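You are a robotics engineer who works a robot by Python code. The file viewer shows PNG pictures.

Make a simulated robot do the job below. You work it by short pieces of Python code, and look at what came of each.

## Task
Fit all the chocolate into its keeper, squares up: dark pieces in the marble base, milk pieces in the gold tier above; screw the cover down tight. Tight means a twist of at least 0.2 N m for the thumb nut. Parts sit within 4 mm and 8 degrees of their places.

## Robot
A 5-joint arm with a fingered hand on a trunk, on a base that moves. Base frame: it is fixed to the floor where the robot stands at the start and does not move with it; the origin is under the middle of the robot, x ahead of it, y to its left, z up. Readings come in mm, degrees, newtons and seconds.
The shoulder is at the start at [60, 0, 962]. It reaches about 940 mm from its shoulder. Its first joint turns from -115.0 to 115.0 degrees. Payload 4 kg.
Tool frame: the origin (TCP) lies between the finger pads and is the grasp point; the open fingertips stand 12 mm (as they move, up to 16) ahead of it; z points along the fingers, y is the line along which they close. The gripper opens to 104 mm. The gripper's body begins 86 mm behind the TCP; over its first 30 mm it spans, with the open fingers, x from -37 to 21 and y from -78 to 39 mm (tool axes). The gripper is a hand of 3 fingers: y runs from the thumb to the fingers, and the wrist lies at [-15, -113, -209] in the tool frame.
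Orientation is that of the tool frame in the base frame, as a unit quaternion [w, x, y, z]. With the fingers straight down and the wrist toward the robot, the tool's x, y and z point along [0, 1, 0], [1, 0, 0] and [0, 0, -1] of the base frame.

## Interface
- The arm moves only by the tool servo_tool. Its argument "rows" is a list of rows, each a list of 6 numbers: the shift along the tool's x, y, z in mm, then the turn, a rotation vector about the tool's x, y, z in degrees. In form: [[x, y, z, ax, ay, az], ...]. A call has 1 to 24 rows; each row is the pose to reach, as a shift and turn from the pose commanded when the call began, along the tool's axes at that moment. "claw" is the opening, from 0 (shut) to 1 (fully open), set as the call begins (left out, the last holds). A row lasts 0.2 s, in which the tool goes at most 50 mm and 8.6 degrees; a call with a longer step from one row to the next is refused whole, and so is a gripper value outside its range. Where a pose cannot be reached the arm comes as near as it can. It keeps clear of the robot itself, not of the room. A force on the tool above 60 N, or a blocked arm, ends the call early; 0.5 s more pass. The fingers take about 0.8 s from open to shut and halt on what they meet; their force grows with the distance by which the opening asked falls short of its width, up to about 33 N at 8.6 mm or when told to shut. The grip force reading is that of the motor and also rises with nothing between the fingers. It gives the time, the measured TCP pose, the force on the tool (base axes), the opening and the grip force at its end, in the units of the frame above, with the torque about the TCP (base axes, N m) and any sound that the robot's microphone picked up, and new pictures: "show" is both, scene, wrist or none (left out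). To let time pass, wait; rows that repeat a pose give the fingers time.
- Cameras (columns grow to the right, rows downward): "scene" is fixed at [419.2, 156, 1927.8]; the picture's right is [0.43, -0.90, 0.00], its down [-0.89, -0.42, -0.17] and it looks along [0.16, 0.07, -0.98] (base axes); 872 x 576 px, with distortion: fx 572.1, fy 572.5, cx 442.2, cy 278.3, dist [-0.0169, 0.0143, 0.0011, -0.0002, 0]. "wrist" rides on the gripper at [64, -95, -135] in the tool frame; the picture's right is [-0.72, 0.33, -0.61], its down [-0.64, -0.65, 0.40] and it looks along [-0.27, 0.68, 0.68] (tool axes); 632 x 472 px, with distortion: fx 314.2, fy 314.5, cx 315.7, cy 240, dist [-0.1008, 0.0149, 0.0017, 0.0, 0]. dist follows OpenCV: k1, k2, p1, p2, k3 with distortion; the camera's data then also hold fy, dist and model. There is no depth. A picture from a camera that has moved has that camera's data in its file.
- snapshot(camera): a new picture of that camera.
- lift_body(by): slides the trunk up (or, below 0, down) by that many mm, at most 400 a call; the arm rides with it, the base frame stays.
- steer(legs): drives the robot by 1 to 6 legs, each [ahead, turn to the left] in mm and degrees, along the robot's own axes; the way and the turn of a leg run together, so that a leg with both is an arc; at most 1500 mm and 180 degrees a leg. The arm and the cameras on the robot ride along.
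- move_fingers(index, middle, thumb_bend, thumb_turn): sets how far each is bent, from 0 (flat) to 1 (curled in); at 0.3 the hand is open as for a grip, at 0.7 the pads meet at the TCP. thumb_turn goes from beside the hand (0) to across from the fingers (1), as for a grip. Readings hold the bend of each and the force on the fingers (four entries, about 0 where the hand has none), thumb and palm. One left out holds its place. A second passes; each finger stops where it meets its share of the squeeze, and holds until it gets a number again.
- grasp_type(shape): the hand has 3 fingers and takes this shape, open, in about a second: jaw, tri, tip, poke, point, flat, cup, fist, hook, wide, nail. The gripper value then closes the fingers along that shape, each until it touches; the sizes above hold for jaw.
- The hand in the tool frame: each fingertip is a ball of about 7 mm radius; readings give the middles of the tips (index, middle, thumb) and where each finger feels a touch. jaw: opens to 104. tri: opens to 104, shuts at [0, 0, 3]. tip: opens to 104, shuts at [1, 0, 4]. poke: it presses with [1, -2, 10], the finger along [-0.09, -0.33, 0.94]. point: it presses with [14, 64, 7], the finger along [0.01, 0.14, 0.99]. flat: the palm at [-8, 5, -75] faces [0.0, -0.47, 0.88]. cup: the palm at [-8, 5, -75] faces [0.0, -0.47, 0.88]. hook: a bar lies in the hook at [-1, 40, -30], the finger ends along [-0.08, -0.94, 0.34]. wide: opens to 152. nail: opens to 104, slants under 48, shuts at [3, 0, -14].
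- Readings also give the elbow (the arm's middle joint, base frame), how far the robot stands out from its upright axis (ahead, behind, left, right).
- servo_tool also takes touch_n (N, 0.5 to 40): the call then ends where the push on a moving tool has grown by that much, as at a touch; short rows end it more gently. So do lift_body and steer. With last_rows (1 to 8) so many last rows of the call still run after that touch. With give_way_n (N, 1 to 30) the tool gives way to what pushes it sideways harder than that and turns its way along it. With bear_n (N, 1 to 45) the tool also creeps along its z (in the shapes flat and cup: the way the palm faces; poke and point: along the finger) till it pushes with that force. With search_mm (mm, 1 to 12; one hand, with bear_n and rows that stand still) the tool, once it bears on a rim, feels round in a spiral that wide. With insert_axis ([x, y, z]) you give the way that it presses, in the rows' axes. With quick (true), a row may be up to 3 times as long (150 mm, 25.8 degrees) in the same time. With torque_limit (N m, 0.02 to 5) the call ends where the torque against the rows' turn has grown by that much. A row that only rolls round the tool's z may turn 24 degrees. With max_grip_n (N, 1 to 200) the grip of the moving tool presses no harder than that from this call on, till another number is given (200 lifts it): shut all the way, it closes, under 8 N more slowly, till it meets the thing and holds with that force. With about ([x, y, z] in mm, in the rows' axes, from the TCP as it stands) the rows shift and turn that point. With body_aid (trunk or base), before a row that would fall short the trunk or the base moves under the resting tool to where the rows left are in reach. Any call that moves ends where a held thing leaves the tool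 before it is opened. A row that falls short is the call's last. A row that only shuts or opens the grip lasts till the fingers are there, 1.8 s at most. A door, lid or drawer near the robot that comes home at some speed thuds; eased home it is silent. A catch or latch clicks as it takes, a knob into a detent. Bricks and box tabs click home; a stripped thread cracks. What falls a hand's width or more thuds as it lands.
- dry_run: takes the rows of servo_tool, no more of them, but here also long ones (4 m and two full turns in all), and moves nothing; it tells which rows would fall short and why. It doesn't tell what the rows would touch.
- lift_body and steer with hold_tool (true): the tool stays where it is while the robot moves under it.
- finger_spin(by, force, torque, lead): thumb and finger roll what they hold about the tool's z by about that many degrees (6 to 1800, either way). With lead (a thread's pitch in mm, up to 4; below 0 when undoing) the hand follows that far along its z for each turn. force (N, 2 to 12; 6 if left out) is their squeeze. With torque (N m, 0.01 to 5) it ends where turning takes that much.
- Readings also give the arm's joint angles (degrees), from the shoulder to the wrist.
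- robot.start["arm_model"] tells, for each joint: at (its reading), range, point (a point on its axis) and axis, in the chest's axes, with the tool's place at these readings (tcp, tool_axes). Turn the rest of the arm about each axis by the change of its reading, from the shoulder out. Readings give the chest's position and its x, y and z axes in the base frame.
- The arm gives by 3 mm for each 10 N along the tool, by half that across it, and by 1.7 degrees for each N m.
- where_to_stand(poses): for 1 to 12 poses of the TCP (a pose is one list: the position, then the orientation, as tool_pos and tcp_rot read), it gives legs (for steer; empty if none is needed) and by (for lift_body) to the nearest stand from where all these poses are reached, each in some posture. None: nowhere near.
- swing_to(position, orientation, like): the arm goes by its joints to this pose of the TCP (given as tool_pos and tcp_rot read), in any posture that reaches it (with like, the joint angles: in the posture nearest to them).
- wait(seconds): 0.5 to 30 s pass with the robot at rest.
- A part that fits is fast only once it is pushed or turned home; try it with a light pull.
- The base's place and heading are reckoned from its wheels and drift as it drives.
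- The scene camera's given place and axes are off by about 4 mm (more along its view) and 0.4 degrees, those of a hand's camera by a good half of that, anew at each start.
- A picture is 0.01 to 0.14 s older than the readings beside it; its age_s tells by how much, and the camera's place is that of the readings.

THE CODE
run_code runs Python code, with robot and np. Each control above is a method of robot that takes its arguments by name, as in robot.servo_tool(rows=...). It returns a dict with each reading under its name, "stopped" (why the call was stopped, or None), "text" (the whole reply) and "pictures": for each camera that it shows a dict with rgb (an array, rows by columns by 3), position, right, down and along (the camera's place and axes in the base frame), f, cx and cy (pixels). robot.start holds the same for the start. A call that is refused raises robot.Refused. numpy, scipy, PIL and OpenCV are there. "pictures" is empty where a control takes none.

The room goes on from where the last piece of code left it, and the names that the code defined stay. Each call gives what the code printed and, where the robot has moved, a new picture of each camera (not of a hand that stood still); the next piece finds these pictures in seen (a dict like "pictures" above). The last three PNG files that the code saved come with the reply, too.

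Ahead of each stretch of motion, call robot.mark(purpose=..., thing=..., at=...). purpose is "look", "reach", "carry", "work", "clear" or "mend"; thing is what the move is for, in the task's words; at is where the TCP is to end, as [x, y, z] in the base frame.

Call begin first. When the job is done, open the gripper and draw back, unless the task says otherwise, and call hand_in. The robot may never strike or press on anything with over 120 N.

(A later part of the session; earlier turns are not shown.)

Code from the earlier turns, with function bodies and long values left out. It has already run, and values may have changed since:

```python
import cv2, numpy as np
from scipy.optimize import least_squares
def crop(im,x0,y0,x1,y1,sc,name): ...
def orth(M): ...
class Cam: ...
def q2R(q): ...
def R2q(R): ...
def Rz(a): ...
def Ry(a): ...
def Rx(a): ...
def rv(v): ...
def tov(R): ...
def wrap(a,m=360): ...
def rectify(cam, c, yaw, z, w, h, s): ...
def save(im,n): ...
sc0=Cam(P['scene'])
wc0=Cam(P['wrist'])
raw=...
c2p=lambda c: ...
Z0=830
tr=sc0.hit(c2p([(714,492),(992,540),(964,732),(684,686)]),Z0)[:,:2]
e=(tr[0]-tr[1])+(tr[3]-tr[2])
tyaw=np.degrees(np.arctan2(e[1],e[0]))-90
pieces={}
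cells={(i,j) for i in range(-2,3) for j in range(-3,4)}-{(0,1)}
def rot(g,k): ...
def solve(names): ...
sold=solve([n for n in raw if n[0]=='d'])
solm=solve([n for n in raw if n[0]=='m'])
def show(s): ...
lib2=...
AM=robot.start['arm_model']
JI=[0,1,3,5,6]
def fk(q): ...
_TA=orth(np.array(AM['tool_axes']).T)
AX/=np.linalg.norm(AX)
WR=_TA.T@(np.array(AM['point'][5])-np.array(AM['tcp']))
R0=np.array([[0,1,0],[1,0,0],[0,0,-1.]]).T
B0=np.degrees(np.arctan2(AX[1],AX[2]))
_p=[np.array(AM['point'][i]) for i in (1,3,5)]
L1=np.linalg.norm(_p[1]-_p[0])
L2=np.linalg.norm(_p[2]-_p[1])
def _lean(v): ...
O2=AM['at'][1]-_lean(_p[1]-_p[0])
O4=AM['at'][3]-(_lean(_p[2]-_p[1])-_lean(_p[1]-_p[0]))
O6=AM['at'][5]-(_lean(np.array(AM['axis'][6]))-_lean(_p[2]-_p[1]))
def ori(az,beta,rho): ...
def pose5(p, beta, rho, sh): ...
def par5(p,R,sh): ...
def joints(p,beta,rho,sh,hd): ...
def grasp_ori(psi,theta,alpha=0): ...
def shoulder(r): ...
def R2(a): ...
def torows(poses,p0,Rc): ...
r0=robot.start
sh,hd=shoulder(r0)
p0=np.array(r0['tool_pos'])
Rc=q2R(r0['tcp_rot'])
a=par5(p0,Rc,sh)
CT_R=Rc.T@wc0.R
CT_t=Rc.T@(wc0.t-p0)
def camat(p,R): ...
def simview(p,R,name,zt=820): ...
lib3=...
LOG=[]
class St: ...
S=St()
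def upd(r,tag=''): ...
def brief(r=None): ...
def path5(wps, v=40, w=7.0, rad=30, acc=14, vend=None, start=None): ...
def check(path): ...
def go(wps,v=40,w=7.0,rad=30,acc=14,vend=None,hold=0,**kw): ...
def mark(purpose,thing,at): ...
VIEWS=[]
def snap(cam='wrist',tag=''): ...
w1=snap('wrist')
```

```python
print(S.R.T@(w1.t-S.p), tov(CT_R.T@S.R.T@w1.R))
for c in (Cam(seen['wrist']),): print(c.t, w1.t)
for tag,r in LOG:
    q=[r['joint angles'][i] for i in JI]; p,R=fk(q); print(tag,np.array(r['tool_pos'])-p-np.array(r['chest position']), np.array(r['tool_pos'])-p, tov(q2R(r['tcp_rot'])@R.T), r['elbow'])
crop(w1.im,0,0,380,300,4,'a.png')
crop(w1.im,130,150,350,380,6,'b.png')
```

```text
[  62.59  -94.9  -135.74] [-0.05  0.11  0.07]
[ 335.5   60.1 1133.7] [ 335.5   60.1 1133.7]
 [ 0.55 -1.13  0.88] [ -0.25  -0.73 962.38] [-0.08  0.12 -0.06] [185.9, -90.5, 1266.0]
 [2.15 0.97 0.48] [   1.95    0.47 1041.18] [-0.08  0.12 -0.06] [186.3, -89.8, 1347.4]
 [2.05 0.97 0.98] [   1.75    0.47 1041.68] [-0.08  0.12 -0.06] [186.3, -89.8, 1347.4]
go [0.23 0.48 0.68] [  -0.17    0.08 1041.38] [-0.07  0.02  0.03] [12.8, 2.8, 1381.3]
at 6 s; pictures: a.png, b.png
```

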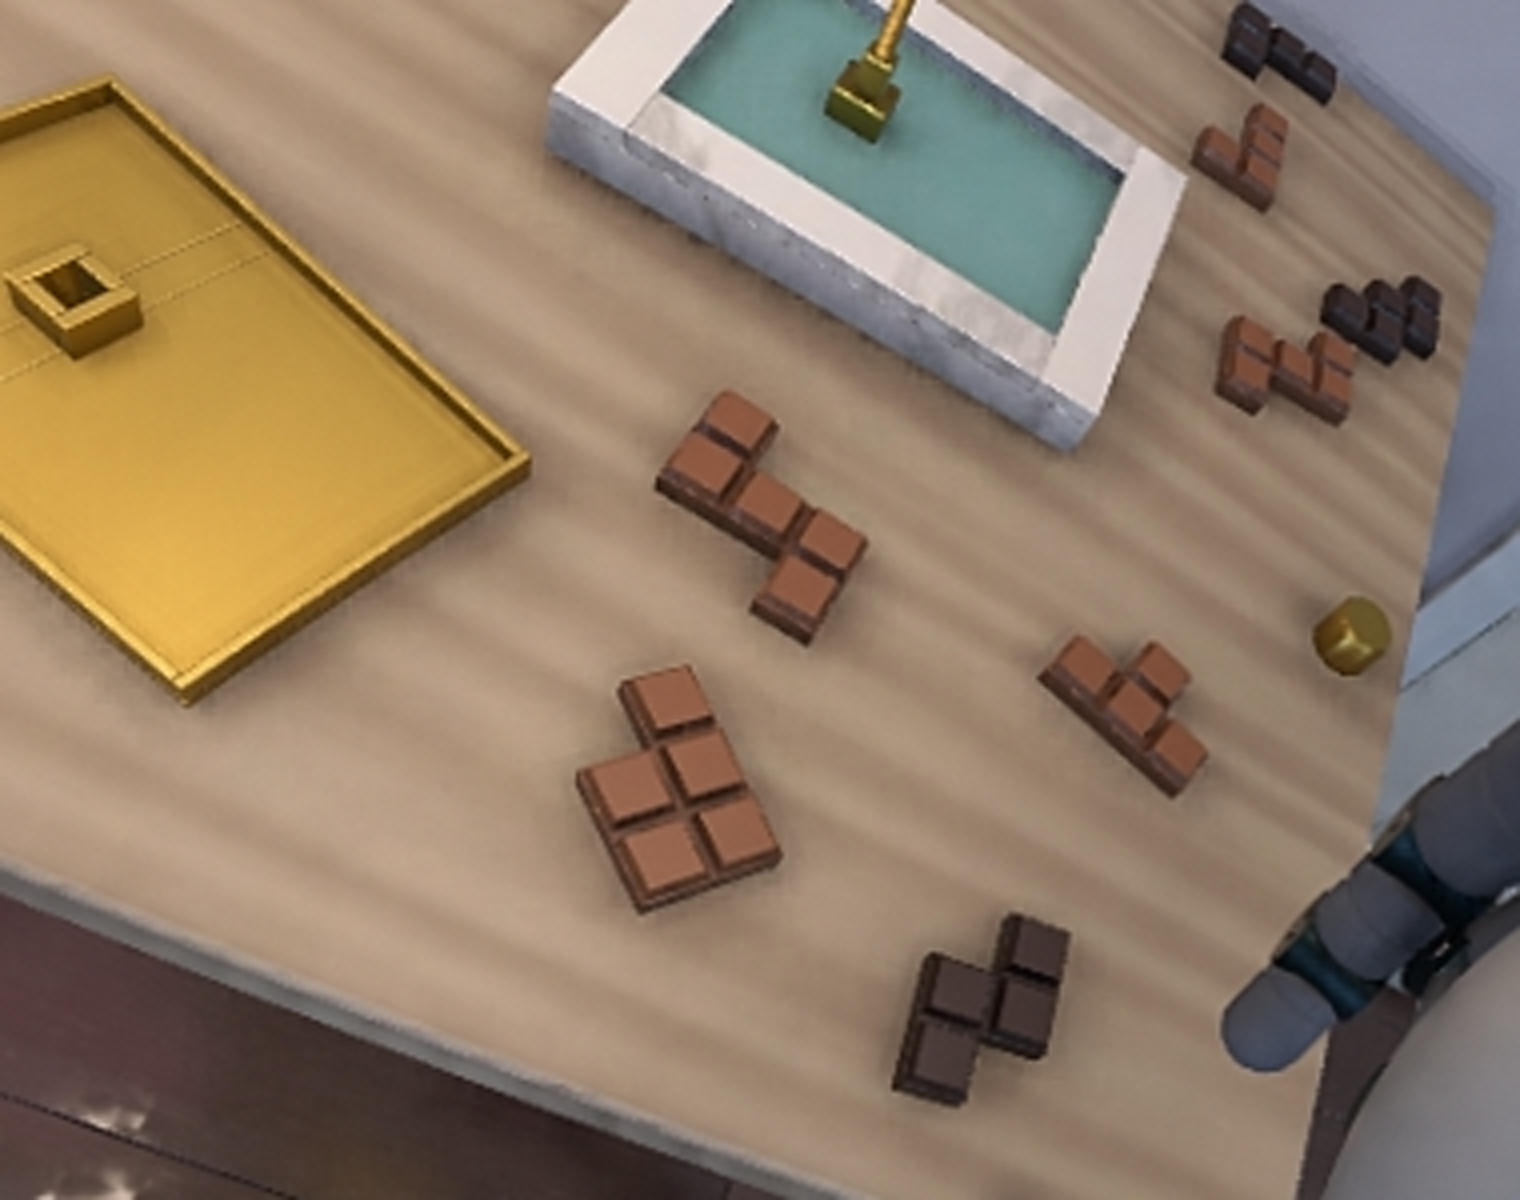

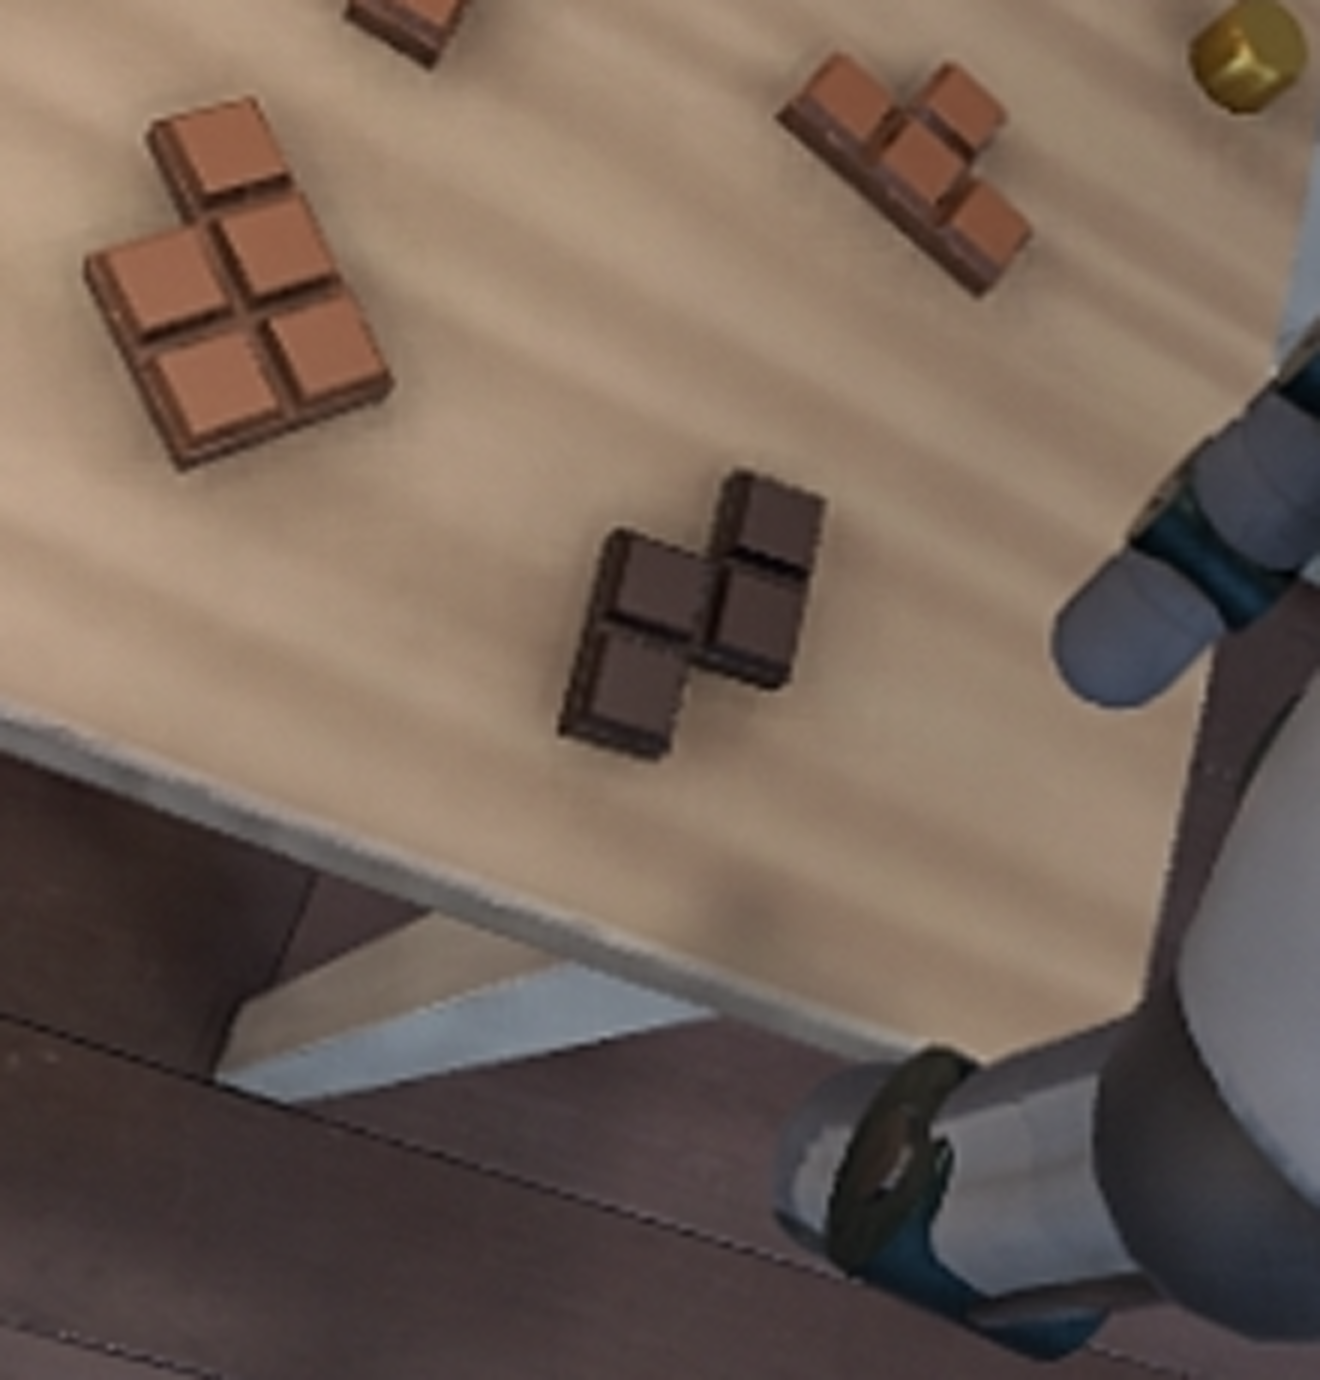

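```python
def tri(obs):
    A=np.zeros((3,3)); b=np.zeros(3)
    for c,uv in obs:
        d=c.ray(np.array(uv,float)); d/=np.linalg.norm(d); M=np.eye(3)-np.outer(d,d); A+=M; b+=M@c.t
    X=np.linalg.solve(A,b); return X,[c.proj(X)-uv for c,uv in obs]
w2p=lambda c:(np.array(c,float)+.5)/4-.5
for n,a,b in [('P0',(788,1083),(673,695)),('P1',(813,1117),(704,760)),('P2',(838,1152),(739,832)),('P3',(779,1142),(631,785)),('P4',(804,1178),(664,858)),
  ('S0',(1021,1176),(1040,947)),('S3',(972,1256),(944,1056)),('T0',(1027,970),(1087,664)),('T2',(1102,1010),(1177,752)),('Z0',(782,887),(741,418)),('Z4',(842,988),(802,588)),
  ('trayFL',(628,722),(552,90)),('trayFR',(1002,787),(1098,410)),('trayBR',(1046,506),(1187,178)),('inFL',(684,686),(662,91)),('inFR',(964,732),(1055,337)),('inBR',(992,540),(1123,177)),
  ('tier1',(684,963),(530,457)),('tier2',(575,1155),(181,688)),('tier3',(428,816),(110,75)),('sleeve',(464,962),(73,283)),('nut',(1246,852),(1365,622)),('tabBR',(1405,226),(1494,207))]:
    X,e=tri([(sc0,c2p(a)),(w1,w2p(b))]); print(n,X,e)
for c,r in ((wc0,LOG[0][1]),(w1,LOG[-1][1])):
    q=[r['joint angles'][i] for i in JI]; p,R=fk(q); p=p+[0,0,r['trunk travel left (down, up)'][0]*-1+486.5]
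    print(R.T@(c.t-p),tov(CT_R.T@R.T@c.R))
print('leg',[w1.hit(np.array(u)/6+[130,150],0)[:2]@R2(13.3) for u in [(215,1078),(290,1103),(240,1005)]])
```

```text
P0 [496.64 118.88 827.24] [array([ 0.55, -0.01]), array([-1.07, -0.28])]
P1 [486.84 101.88 828.7 ] [array([0.28, 0.01]), array([-0.53, -0.15])]
P2 [477.04  84.14 828.03] [array([0.31, 0.04]), array([-0.59, -0.2 ])]
P3 [469.52 111.04 828.21] [array([ 0.56, -0.02]), array([-1.16, -0.24])]
P4 [459.11  93.53 829.13] [array([0.4 , 0.01]), array([-0.81, -0.2 ])]
S0 [504.18   2.16 826.36] [array([-0.36, -0.21]), array([0.55, 0.44])]
S3 [460.04   8.46 829.47] [array([-0.41, -0.24]), array([0.67, 0.51])]
T0 [595.25  38.46 824.42] [array([-0.09, -0.04]), array([0.13, 0.09])]
T2 [593.64  -1.77 821.82] [array([-0.37, -0.2 ]), array([0.49, 0.39])]
Z0 [581.55 160.77 824.82] [array([ 0.82, -0.01]), array([-1.4 , -0.48])]
Z4 [549.   114.78 825.16] [array([0.34, 0.03]), array([-0.59, -0.22])]
trayFL [621.68 262.44 835.31] [array([ 1.01, -0.2 ]), array([-1.88, -0.54])]
trayFR [668.63  86.6  839.68] [array([0.02, 0.01]), array([-0.03, -0.02])]
trayBR [808.37 123.57 836.09] [array([0.28, 0.06]), array([-0.32, -0.21])]
inFL [648.99 245.52 837.16] [array([ 0.86, -0.11]), array([-1.47, -0.51])]
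inFR [686.72 113.71 834.89] [array([0.21, 0.04]), array([-0.28, -0.16])]
inBR [781.64 140.07 834.2 ] [array([0.57, 0.1 ]), array([-0.68, -0.42])]
tier1 [528.06 188.04 823.14] [array([ 0.85, -0.15]), array([-1.73, -0.32])]
tier2 [423.86 195.42 826.2 ] [array([ 1.18, -0.64]), array([-3.38,  0.43])]
tier3 [540.96 332.1  819.36] [array([ 1.35, -0.64]), array([-3.49, -0.39])]
sleeve [484.07 283.34 827.06] [array([ 1.48, -0.79]), array([-4.19, -0.04])]
nut [692.84 -33.09 829.68] [array([-0.45, -0.26]), array([0.49, 0.45])]
tabBR [1036.25   15.28  811.46] [array([0.2 , 0.08]), array([-0.16, -0.13])]
[  62.29  -92.91 -135.99] [-0.12  0.08 -0.06]
[  62.81  -95.05 -135.52] [-0.07  0.15 -0.  ]
leg [array([ 444.76, -159.59]), array([ 444.01, -202.18]), array([ 485.44, -157.78])]
at 6 s; pictures: none, as the robot has not moved
```

```python
lib4=r'''
DIM=dict(P=20.,gap=.4,h1=6.,top=15.5,h2=10.)
def outline(g,P,gap):
    cs=set(map(tuple,np.asarray(g).tolist())); E={}
    for i,j in cs:
        if (i,j-1) not in cs: E[(i-.5,j-.5)]=(i+.5,j-.5)
        if (i+1,j) not in cs: E[(i+.5,j-.5)]=(i+.5,j+.5)
        if (i,j+1) not in cs: E[(i+.5,j+.5)]=(i-.5,j+.5)
        if (i-1,j) not in cs: E[(i-.5,j+.5)]=(i-.5,j-.5)
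    a=min(E); L=[a]
    while E[L[-1]]!=a: L.append(E[L[-1]])
    L=np.array(L); out=[]
    for k in range(len(L)):
        d0=L[k]-L[k-1]; d1=L[(k+1)%len(L)]-L[k]
        if abs(d0@d1)>.5: continue
        out.append(L[k]*P+gap*(np.array([-d0[1],d0[0]])+np.array([-d1[1],d1[0]])))
    return np.array(out)
def prism_faces(polys,z0,z1,cl,c0):
    # visible faces of upright prisms, far to near; cl: camera in the object frame
    sides=[];tops=[]
    for poly in polys:
        for k in range(len(poly)):
            a,b=poly[k],poly[(k+1)%len(poly)]; d=b-a; n=np.array([d[1],-d[0]]); n=n/np.linalg.norm(n)
            if n@(cl[:2]-a)>0:
                di=int(round(np.arctan2(n[1],n[0])/(np.pi/2)))%4
                sides.append((np.linalg.norm((a+b)/2-cl[:2]),np.array([[*a,z0],[*b,z0],[*b,z1],[*a,z1]]),c0+1+di))
        tops.append((np.c_[poly,np.full(len(poly),z1)],c0))
    sides.sort(key=lambda x:-x[0]); return [(f,c) for _,f,c in sides]+tops
SQ=np.array([[-1,-1],[1,-1],[1,1],[-1,1.]])
def piece_faces(g,R,t,cam,D=None,c0=1):
    D=D or DIM; cl=R.T@(cam.t-t)
    F=prism_faces([outline(g,D['P'],D['gap'])],0,D['h1'],cl,c0)+prism_faces([np.array(c)*D['P']+SQ*D['top']/2 for c in g],D['h1'],D['h2'],cl,c0+5)
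    return [(f@R.T+t,c) for f,c in F]
def raster(F,cam,roi,ss=6):
    x0,y0,x1,y1=roi; L=np.zeros(((y1-y0)*ss,(x1-x0)*ss),np.uint8)
    if not F: return L
    allp=cam.proj(np.concatenate([f for f,c in F])); k=0
    for f,c in F:
        p=((allp[k:k+len(f)]-[x0,y0]+.5)*ss-.5); k+=len(f)
        cv2.fillPoly(L,[np.round(p*16).astype(np.int32)],int(c),8,4)
    return L
def cover(L,classes,ss,sig):
    h,w=L.shape[0]//ss,L.shape[1]//ss
    return np.stack([cv2.GaussianBlur(cv2.resize((L==c).astype(np.float32),(w,h),interpolation=cv2.INTER_AREA),(0,0),sig) for c in classes],-1)
class RC:
    # render and compare: faces(x) -> list of (polygon, class); colours by least squares
    def __init__(s,cam,faces,x0,mask=None,m=5,sig=.55,ss=6,getcam=None):
        s.cam=cam; s.faces=faces; s.sig=sig; s.ss=ss; s.getcam=getcam or (lambda x:cam)
        c=s.getcam(x0); F=faces(x0,c); p=c.proj(np.concatenate([f for f,_ in F])); H,W=cam.im.shape[:2]
        s.roi=(max(0,int(p[:,0].min())-m-3),max(0,int(p[:,1].min())-m-3),min(W,int(p[:,0].max())+m+4),min(H,int(p[:,1].max())+m+4))
        a,b,cc,d=s.roi; s.I=cam.im[b:d,a:cc].astype(np.float32); L=raster(F,c,s.roi,1)
        s.classes=[0]+sorted(set(k for _,k in F)); s.m=cv2.dilate((L>0).astype(np.uint8),cv2.getStructuringElement(cv2.MORPH_ELLIPSE,(2*m+1,2*m+1)))>0
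        if mask is not None: s.m&=mask[b:d,a:cc]
        yy,xx=np.mgrid[0:d-b,0:cc-a]; s.xx=(xx/(cc-a)-.5)[s.m]; s.yy=(yy/(d-b)-.5)[s.m]; s.y=s.I[s.m]; s.w=np.ones(len(s.y))
    def basis(s,x):
        c=s.getcam(x); C=cover(raster(s.faces(x,c),c,s.roi,s.ss),s.classes,s.ss,s.sig); bg=C[...,0]
        halo=cv2.GaussianBlur(1-bg,(0,0),3)*bg; A=C[s.m]; fg=1-A[:,0]
        return np.c_[A,A[:,0]*s.xx,A[:,0]*s.yy,halo[s.m],fg*s.xx,fg*s.yy]
    def res(s,x,refit=True):
        A=s.basis(x)
        if refit:
            Aw=A*s.w[:,None]; s.col=np.linalg.solve(Aw.T@Aw+1e-3*np.eye(A.shape[1]),Aw.T@(s.y*s.w[:,None])+1e-3*s.y.mean(0)*(np.arange(A.shape[1])<len(s.classes))[:,None])
        s.pred=A@s.col; s.e=s.pred-s.y; return (s.e*s.w[:,None]).ravel()
    def reweight(s,k=22.):
        s.w=1/np.sqrt(1+(s.e**2).sum(1)/k**2)
    def pic(s,x,sc=6):
        s.res(x); Pm=np.zeros_like(s.I); Pm[s.m]=s.pred; E=np.zeros_like(s.I); E[s.m]=128+2*s.e
        return cv2.resize(np.clip(np.hstack([s.I,Pm,E]),0,255),None,fx=sc,fy=sc,interpolation=cv2.INTER_NEAREST)
def gn(terms,x0,step,prior=None,it=10,k=22.,verbose=False,noise=20.):
    # terms: list of (RC, indices used); prior: function x -> residuals in sigmas
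    x=np.array(x0,float); step=np.array(step,float); n=len(x)
    for i in range(it):
        H=np.zeros((n,n)); g=np.zeros(n); cost=0; cnt=0
        for T,idx in terms:
            T.res(x); T.reweight(k); r=T.res(x); J=np.zeros((len(r),len(idx))); e0=T.e
            for a,j in enumerate(idx):
                d=np.zeros(n); d[j]=step[j]; J[:,a]=(T.res(x+d)-T.res(x-d))/2
            H[np.ix_(idx,idx)]+=J.T@J/noise**2; g[idx]+=J.T@r/noise**2; cost+=(r**2).sum(); cnt+=len(r)
        if prior:
            r=prior(x); J=np.stack([(prior(x+np.eye(n)[j]*step[j])-prior(x-np.eye(n)[j]*step[j]))/2 for j in range(n)],1); H+=J.T@J; g+=J.T@r
        dx=-np.linalg.solve(H+1e-6*np.eye(n),g)*1.3; dx/=max(1,np.abs(dx).max()/5); x+=dx*step
        if verbose: print(i,np.sqrt(cost/cnt),np.abs(dx).max())
        if np.abs(dx).max()<.05: break
    return x,np.sqrt(np.diag(np.linalg.inv(H+1e-6*np.eye(n))))*step,np.sqrt(cost/cnt)
def stack(ims):
    w=max(i.shape[1] for i in ims); return np.vstack([np.pad(i,((0,4),(0,w-i.shape[1]),(0,0))) for i in ims])
'''
open('lib4.py','w').write(lib4); exec(lib4)
import time
ZT=817.
init={'mP':((673,695),(739,832),0,2),'dS2':((1040,947),(944,1056),0,3),'mT':((1087,664),(1177,752),0,2),'mZ2':((741,418),(802,588),0,4)}
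x0=[20,.4,6,15.5,10]; terms=[]
def mk(n,k):
    def f(x,c): return piece_faces(pieces[n]['g'],Rz(x[k+2]),np.array([x[k],x[k+1],ZT]),c,dict(P=x[0],gap=x[1],h1=x[2],top=x[3],h2=x[4]))
    return f
for n,(a,b,i,j) in init.items():
    X=w1.hit(w2p(a),ZT+10); x0+=[X[0],X[1],pieces[n]['yaw']]
x0=np.array(x0)
for i,n in enumerate(init): terms.append((RC(w1,mk(n,5+3*i),x0),[0,1,2,3,4,5+3*i,6+3*i,7+3*i]))
t=time.time(); x,sd,c=gn(terms,x0,[.1,.15,.3,.3,.3]+[.3,.3,.5]*4,it=15,verbose=False); print(time.time()-t,c); print(x,sd)
save(stack([T.pic(x,5) for T,_ in terms]),'a.png')
```

```text
2.163205146789551 5.6164110178651745
[ 19.14   0.41   5.88  14.51  10.45 496.33 117.53 -29.14 503.51   2.91  18.83 592.85  38.34  -3.09 579.22 158.34  10.01] [0.02 0.03 0.1  0.04 0.07 0.05 0.04 0.07 0.06 0.06 0.11 0.08 0.07 0.16 0.06 0.05 0.08]
at 6 s; pictures: a.png
```

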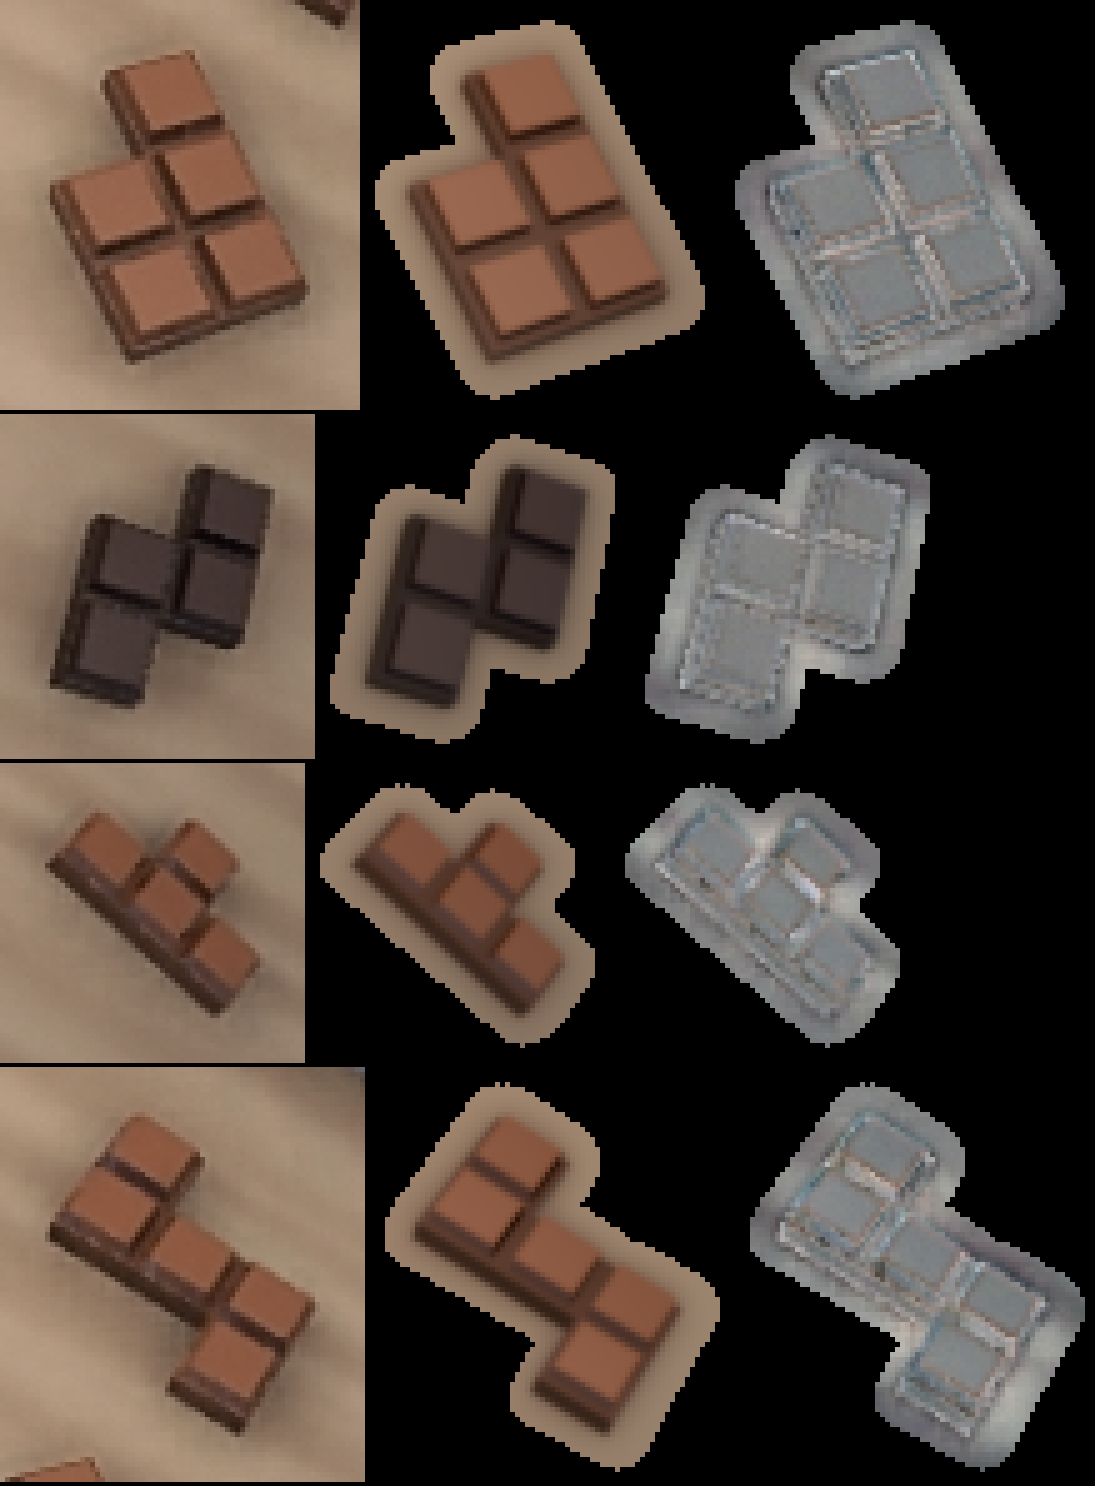

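```python
lib5=r'''
PSF={'wrist':[.5,.0,1.],'scene':[.5,.0,1.]}
def cover2(L,classes,ss,psf):
    h,w=L.shape[0]//ss,L.shape[1]//ss; out=[]
    for c in classes:
        a=cv2.GaussianBlur(cv2.resize((L==c).astype(np.float32),(w,h),interpolation=cv2.INTER_AREA),(5,5),psf[0])
        out.append(a+psf[1]*(a-cv2.GaussianBlur(a,(0,0),psf[2])))
    return np.stack(out,-1)
def _basis(s,x):
    c=s.getcam(x); C=cover2(raster(s.faces(x,c),c,s.roi,s.ss),s.classes,s.ss,PSF['wrist' if c.f<400 else 'scene']); bg=C[...,0]
    halo=cv2.GaussianBlur(1-bg,(0,0),3)*bg; A=C[s.m]; fg=1-A[:,0]
    return np.c_[A,A[:,0]*s.xx,A[:,0]*s.yy,halo[s.m],fg*s.xx,fg*s.yy]
RC.basis=_basis
def moved(cam,d):
    c=cam.copy(); c.t=cam.t+d[:3]; c.R=rv(d[3:6])@cam.R; return c
'''
open('lib5.py','w').write(lib5); exec(lib5)
from scipy.optimize import minimize
def tune(kind,terms,x):
    def f(p):
        PSF[kind]=[abs(p[0])+.05,p[1],abs(p[2])+.3]; return sum((T.res(x)**2).sum() for T,_ in terms)
    o=minimize(f,[.4,.5,.8],method='Nelder-Mead',options=dict(maxfev=120,xatol=.02,fatol=10)); f(o.x); print(kind,PSF[kind])
tune('wrist',terms,x)
x,sd,c=gn(terms,x,[.1,.15,.3,.3,.3]+[.3,.3,.5]*4,it=15); print(c,x)
# separate fits
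names=list(raw); ZT=800.; DIM=dict(P=20.2,gap=.45,h1=6.2,top=15.4,h2=11.)
def fitp(cam,n,x0,mask=None,zt=None,it=15,m=5):
    f=lambda x,c: piece_faces(pieces[n]['g'],Rz(x[2]),np.array([x[0],x[1],ZT if zt is None else zt]),c)
    T=RC(cam,f,np.array(x0,float),mask=mask,m=m); sc=np.linalg.norm(cam.t-[x0[0],x0[1],ZT])/cam.f
    x,sd,c=gn([(T,[0,1,2])],x0,[.35*sc,.35*sc,.8*sc],it=it); return x,sd,c,T
fs={}; ts=[]
for n in names:
    X=sc0.hit(c2p(raw[n][0]),ZT+11); xx,sd,c,T=fitp(sc0,n,[X[0],X[1],pieces[n]['yaw']],m=3); fs[n]=xx; ts.append(T)
def f(p):
    PSF['scene']=[abs(p[0])+.05,p[1],abs(p[2])+.3]; return sum((T.res(fs[n])**2).sum() for T,n in zip(ts,names))
o=minimize(f,[.4,.5,.8],method='Nelder-Mead',options=dict(maxfev=100,xatol=.02,fatol=10)); f(o.x); print(PSF)
fw={}
for n in names:
    xx,sd,c,T=fitp(sc0,n,fs[n],m=3); fs[n]=xx; print(n,xx,sd,c)
for n,(a,b,i,j) in init.items():
    X=w1.hit(w2p(a),ZT+11); fw[n]=fitp(w1,n,[X[0],X[1],fs[n][2]])[0]; print(n,fw[n],fw[n]-fs[n])
save(rectify(sc0,(620,150),13.3,ZT+10,560,560,2),'a.png'); save(rectify(w1,(620,150),13.3,ZT+10,560,560,2),'b.png')
```

```text
wrist [np.float64(0.7099976067846565), np.float64(2.1244874020425026), np.float64(0.590806018514)]
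5.534252767059778 [ 19.1    0.48   6.3   14.46  10.65 496.18 117.48 -29.07 503.32   2.89  18.68 592.7   38.33  -2.94 578.96 158.29  10.09]
{'wrist': [np.float64(0.7099976067846565), np.float64(2.1244874020425026), np.float64(0.590806018514)], 'scene': [np.float64(0.5695392800099633), np.float64(0.862955484877092), np.float64(0.6248278561176726)]}
dI [841.94 458.02 -27.89] [0.13 0.13 0.24] 4.298071815845554
dF [789.32 417.05 -24.3 ] [0.12 0.11 0.16] 4.844696995187147
dX [851.74 300.18  10.45] [0.11 0.1  0.18] 5.481380224204251
dL1 [976.95 164.42  20.5 ] [0.13 0.13 0.25] 4.306891232878186
dW [907.56  18.06  19.62] [0.14 0.15 0.21] 4.652572366783971
dL2 [650.32 432.62  18.3 ] [0.09 0.1  0.18] 5.157065585972691
dS1 [403.81 381.42  41.2 ] [0.07 0.08 0.16] 6.462199539586907
dS2 [504.86  -1.01  19.31] [0.08 0.1  0.18] 5.93208991524057
mS1 [600.15 574.5    3.55] [0.13 0.1  0.21] 5.724345214797335
mS2 [705.29 398.73  21.11] [0.13 0.1  0.22] 5.621100221321999
mI [491.53 443.05 -25.13] [0.11 0.12 0.22] 5.653450979490485
mL [918.47 122.75  18.93] [0.17 0.18 0.29] 4.486724992955631
mZ1 [820.43  33.68  21.51] [0.13 0.14 0.23] 4.622509775947338
mZ2 [582.41 162.15   9.96] [0.1  0.1  0.17] 6.3917858917068555
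mT [596.73  36.5   -1.85] [0.14 0.11 0.22] 4.970025229688237
mP [496.42 119.04 -28.83] [0.09 0.09 0.16] 6.388123200793419
mP [505.06 120.71 -29.06] [ 8.65  1.66 -0.23]
dS2 [512.57  -0.26  18.66] [ 7.71  0.76 -0.66]
mT [606.62  37.24  -2.82] [ 9.89  0.74 -0.98]
mZ2 [592.37 163.69   9.95] [ 9.96  1.54 -0.01]
at 6 s; pictures: a.png, b.png
```

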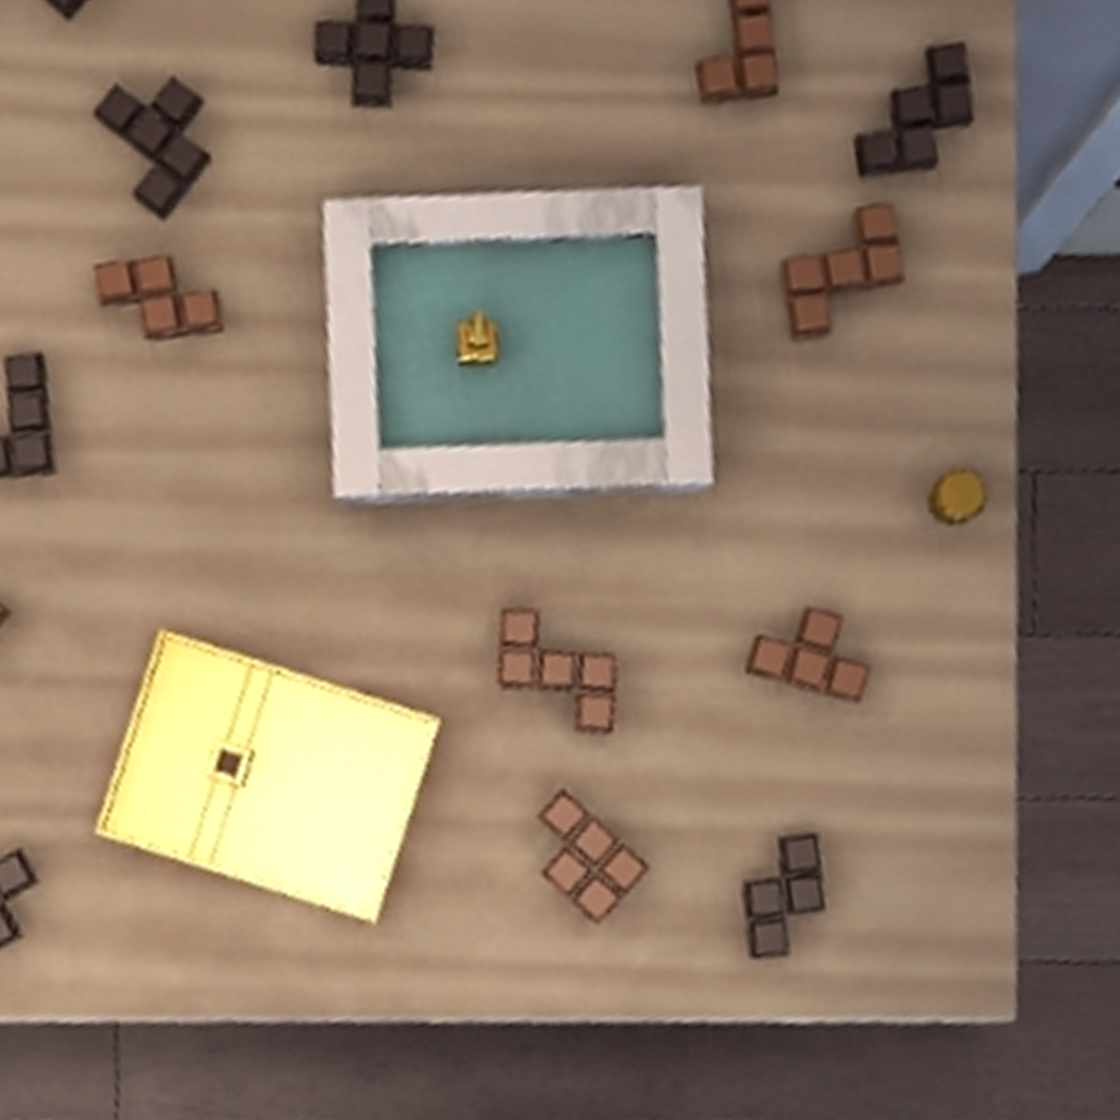

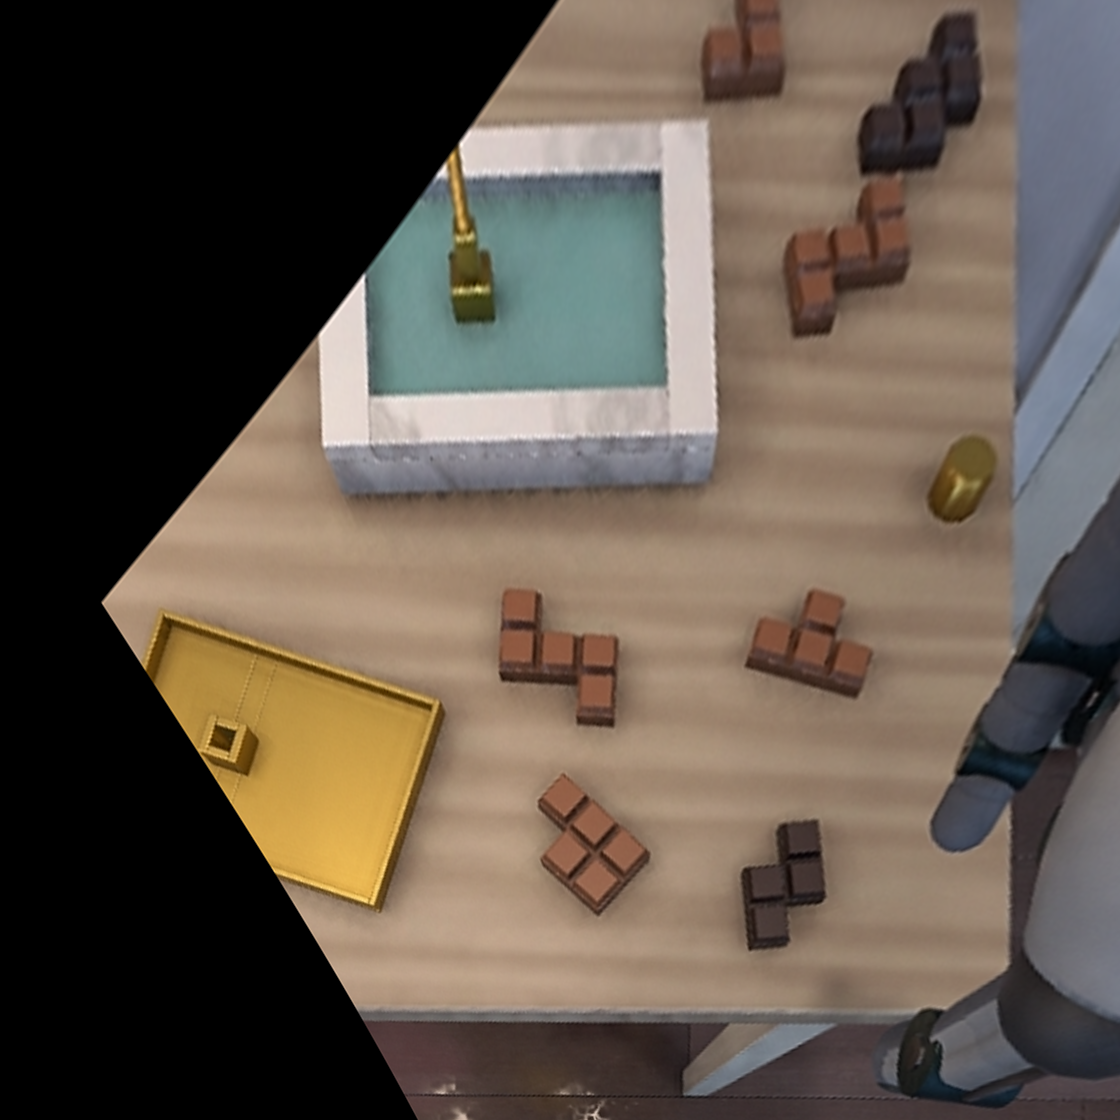

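```python
lib6=r'''
from scipy.ndimage import map_coordinates
def edge_pts(cam,A,B,rng=4,step=4,mask=None,thr=8,trim=3):
    # find a picture edge near the projected segment A-B; gives (fractions, measured px, normals)
    L=np.linalg.norm(B-A); pa,pb=cam.proj(A),cam.proj(B); tt=np.linspace(trim/L,1-trim/L,400); X=A+(B-A)*tt[:,None]
    q=(X-cam.t)@cam.R; p=cam.proj(X); H,W=cam.im.shape[:2]
    ok=(q[:,2]>20)&(np.hypot(q[:,0],q[:,1])<1.6*q[:,2])&(p[:,0]>rng+2)&(p[:,0]<W-rng-3)&(p[:,1]>rng+2)&(p[:,1]<H-rng-3)
    if ok.sum()<3: return np.zeros(0),np.zeros((0,2)),np.zeros((0,2))
    d=np.gradient(p,axis=0); ds=np.linalg.norm(d,axis=1); d/=ds[:,None]; s=np.cumsum(ds*ok)
    idx=np.unique(np.searchsorted(s,np.arange(step/2,s[-1],step))); idx=idx[ok[idx]]
    if not hasattr(cam,'sm') or cam.sm_id!=id(cam.im): cam.sm=cv2.GaussianBlur(cam.im.astype(np.float32),(0,0),.6); cam.sm_id=id(cam.im)
    o=np.arange(-rng-1,rng+1.01,.25); T=[];Pm=[];N=[]
    for i in idx:
        n=np.array([-d[i,1],d[i,0]]); G=p[i]+o[:,None,None]*n+np.arange(-1.5,1.6,1)[None,:,None]*d[i]
        if mask is not None and not mask[np.clip(G[...,1].round().astype(int),0,H-1),np.clip(G[...,0].round().astype(int),0,W-1)].all(): continue
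        v=cv2.remap(cam.sm,G[...,0].astype(np.float32),G[...,1].astype(np.float32),cv2.INTER_CUBIC).mean(1)
        g=np.linalg.norm(v[4:]-v[:-4],axis=1); oo=o[2:-2]; k=np.argmax(g*np.exp(-.5*(oo/rng)**2))
        while 0<k<len(g)-1 and max(g[k-1],g[k+1])>g[k]: k+=1 if g[k+1]>g[k-1] else -1
        if k<2 or k>len(g)-3 or g[k]<thr: continue
        c=np.polyfit(oo[k-2:k+3],g[k-2:k+3],2)
        if c[0]>=0: continue
        T.append(tt[i]); Pm.append(p[i]+n*np.clip(-c[1]/2/c[0],oo[k]-.3,oo[k]+.3)); N.append(n)
    return np.array(T),np.array(Pm).reshape(-1,2),np.array(N).reshape(-1,2)
def rect_edges(hx,hy,z,c=(0,0)):
    q=np.c_[SQ*[hx,hy]+c,np.full(4,z)]; return [(q[k],q[(k+1)%4]) for k in range(4)]
def place(E,R,t): return [(R@a+t,R@b+t) for a,b in E]
def meas_edges(cam,E,rng=4,mask=None,**k): return [edge_pts(cam,a,b,rng,mask=mask,**k) for a,b in E]
def edge_res(cam,E,M):
    return np.concatenate([((cam.proj(a+(b-a)*T[:,None])-Pm)*N).sum(1) for (a,b),(T,Pm,N) in zip(E,M) if len(T)]+[np.zeros(0)])
def draw(cam,E,name=None,box=None,sc=3,M=None,im=None,col=(255,0,0)):
    H,W=cam.im.shape[:2]; x0,y0,x1,y1=box or (0,0,W,H)
    o=im if im is not None else cv2.resize(np.ascontiguousarray(cam.im[y0:y1,x0:x1]),None,fx=sc,fy=sc,interpolation=cv2.INTER_CUBIC)
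    f=lambda p:np.round(((p-[x0,y0]+.5)*sc-.5)*16).astype(np.int32)
    for a,b in E:
        X=a+(b-a)*np.linspace(0,1,16)[:,None]; q=(X-cam.t)@cam.R; X=X[(q[:,2]>10)&(np.hypot(q[:,0],q[:,1])<1.7*q[:,2])]
        if len(X)>1: cv2.polylines(o,[f(cam.proj(X))],False,col,1,cv2.LINE_AA,4)
    for T,Pm,N in (M or []):
        for p in Pm: cv2.circle(o,tuple(int(v) for v in f(p)),20,(0,255,0),-1,cv2.LINE_AA,4)
    if name: save(o,name)
    return o
'''
open('lib6.py','w').write(lib6); exec(lib6)
ZT=802.; DIM=dict(P=20.,gap=.5,h1=6.6,top=15.2,h2=11.1)
vis=['mP','dS2','mT','mZ2','mZ1','dW','mL','dL1']
# scale from the wrist view alone, then the scene camera from the pieces
ex={'mZ1':(1246,337,4),'dW':(1420,295,0),'mL':(1266,119,0),'dL1':(1250,18,0)}
for n in vis:
    if n in init: X=w1.hit(w2p(init[n][0]),ZT+11)
    else:
        X=np.r_[fs[n][:2]+np.array([8+(fs[n][0]-500)*.006,.5]),0]
    xx,sd,c,T=fitp(w1,n,[X[0],X[1],fs[n][2]],it=25); fw[n]=xx; print(n,xx,xx-fs[n],sd,c)
def trayE(x): return place(rect_edges(x[4],x[5],x[3])+rect_edges(x[6],x[7],x[3]),Rz(x[2]),np.array([x[0],x[1],0]))
xs=np.array([*sc0.hit(c2p([(714,492),(992,540),(964,732),(684,686)]),831).mean(0)[:2],15.6,831,50.5,70.5,74,94])
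for k in range(3):
    Ms=meas_edges(sc0,trayE(xs),2.5,step=2); o=least_squares(lambda x:np.r_[edge_res(sc0,trayE(x),Ms),(x[3]-831)*10],xs,loss='soft_l1',f_scale=.2); xs=o.x
print(xs,np.std(o.fun))
xw=xs.copy(); xw[0]+=8; xw[1]+=1
for k in range(4):
    Mw=meas_edges(w1,trayE(xw),5 if k<2 else 2.5); o=least_squares(lambda x:np.r_[edge_res(w1,trayE(x),Mw),(x[3]-831)*10,(x[7]-x[5]-x[6]+x[4])*5],xw,loss='soft_l1',f_scale=.2); xw=o.x
print(xw,np.std(o.fun))
draw(w1,trayE(xw),'a.png',(120,0,320,130),7,Mw); draw(sc0,trayE(xs),'b.png',(425,180,555,290),9,Ms)
```

```text
mP [503.8  120.19 -29.12] [ 7.39  1.15 -0.29] [0.03 0.03 0.08] 5.1771536483127525
dS2 [511.28   0.15  18.59] [ 6.42  1.16 -0.73] [0.04 0.05 0.1 ] 5.370093751337654
mT [604.84  37.28  -2.94] [ 8.11  0.78 -1.09] [0.09 0.07 0.18] 5.2031216523831425
mZ2 [590.56 162.89   9.93] [ 8.15  0.74 -0.03] [0.05 0.05 0.09] 6.026517049515677
mZ1 [829.58  33.56  21.06] [ 9.15 -0.12 -0.44] [0.13 0.16 0.25] 6.232352918463619
dW [917.39  16.84  19.24] [ 9.82 -1.23 -0.37] [0.15 0.15 0.23] 5.575531431256653
mL [928.38 122.07  19.11] [ 9.91 -0.68  0.17] [0.17 0.23 0.32] 5.278788549500109
dL1 [989.12 163.18  19.89] [12.17 -1.25 -0.61] [0.17 0.11 0.3 ] 5.7471076330691115
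[715.82 194.89  15.46 831.    50.27  70.24  73.01  92.88] 0.09694356249033044
[722.42 194.32  15.16 831.    50.53  70.02  73.12  92.58] 0.09767963410741619
at 6 s; pictures: a.png, b.png
```

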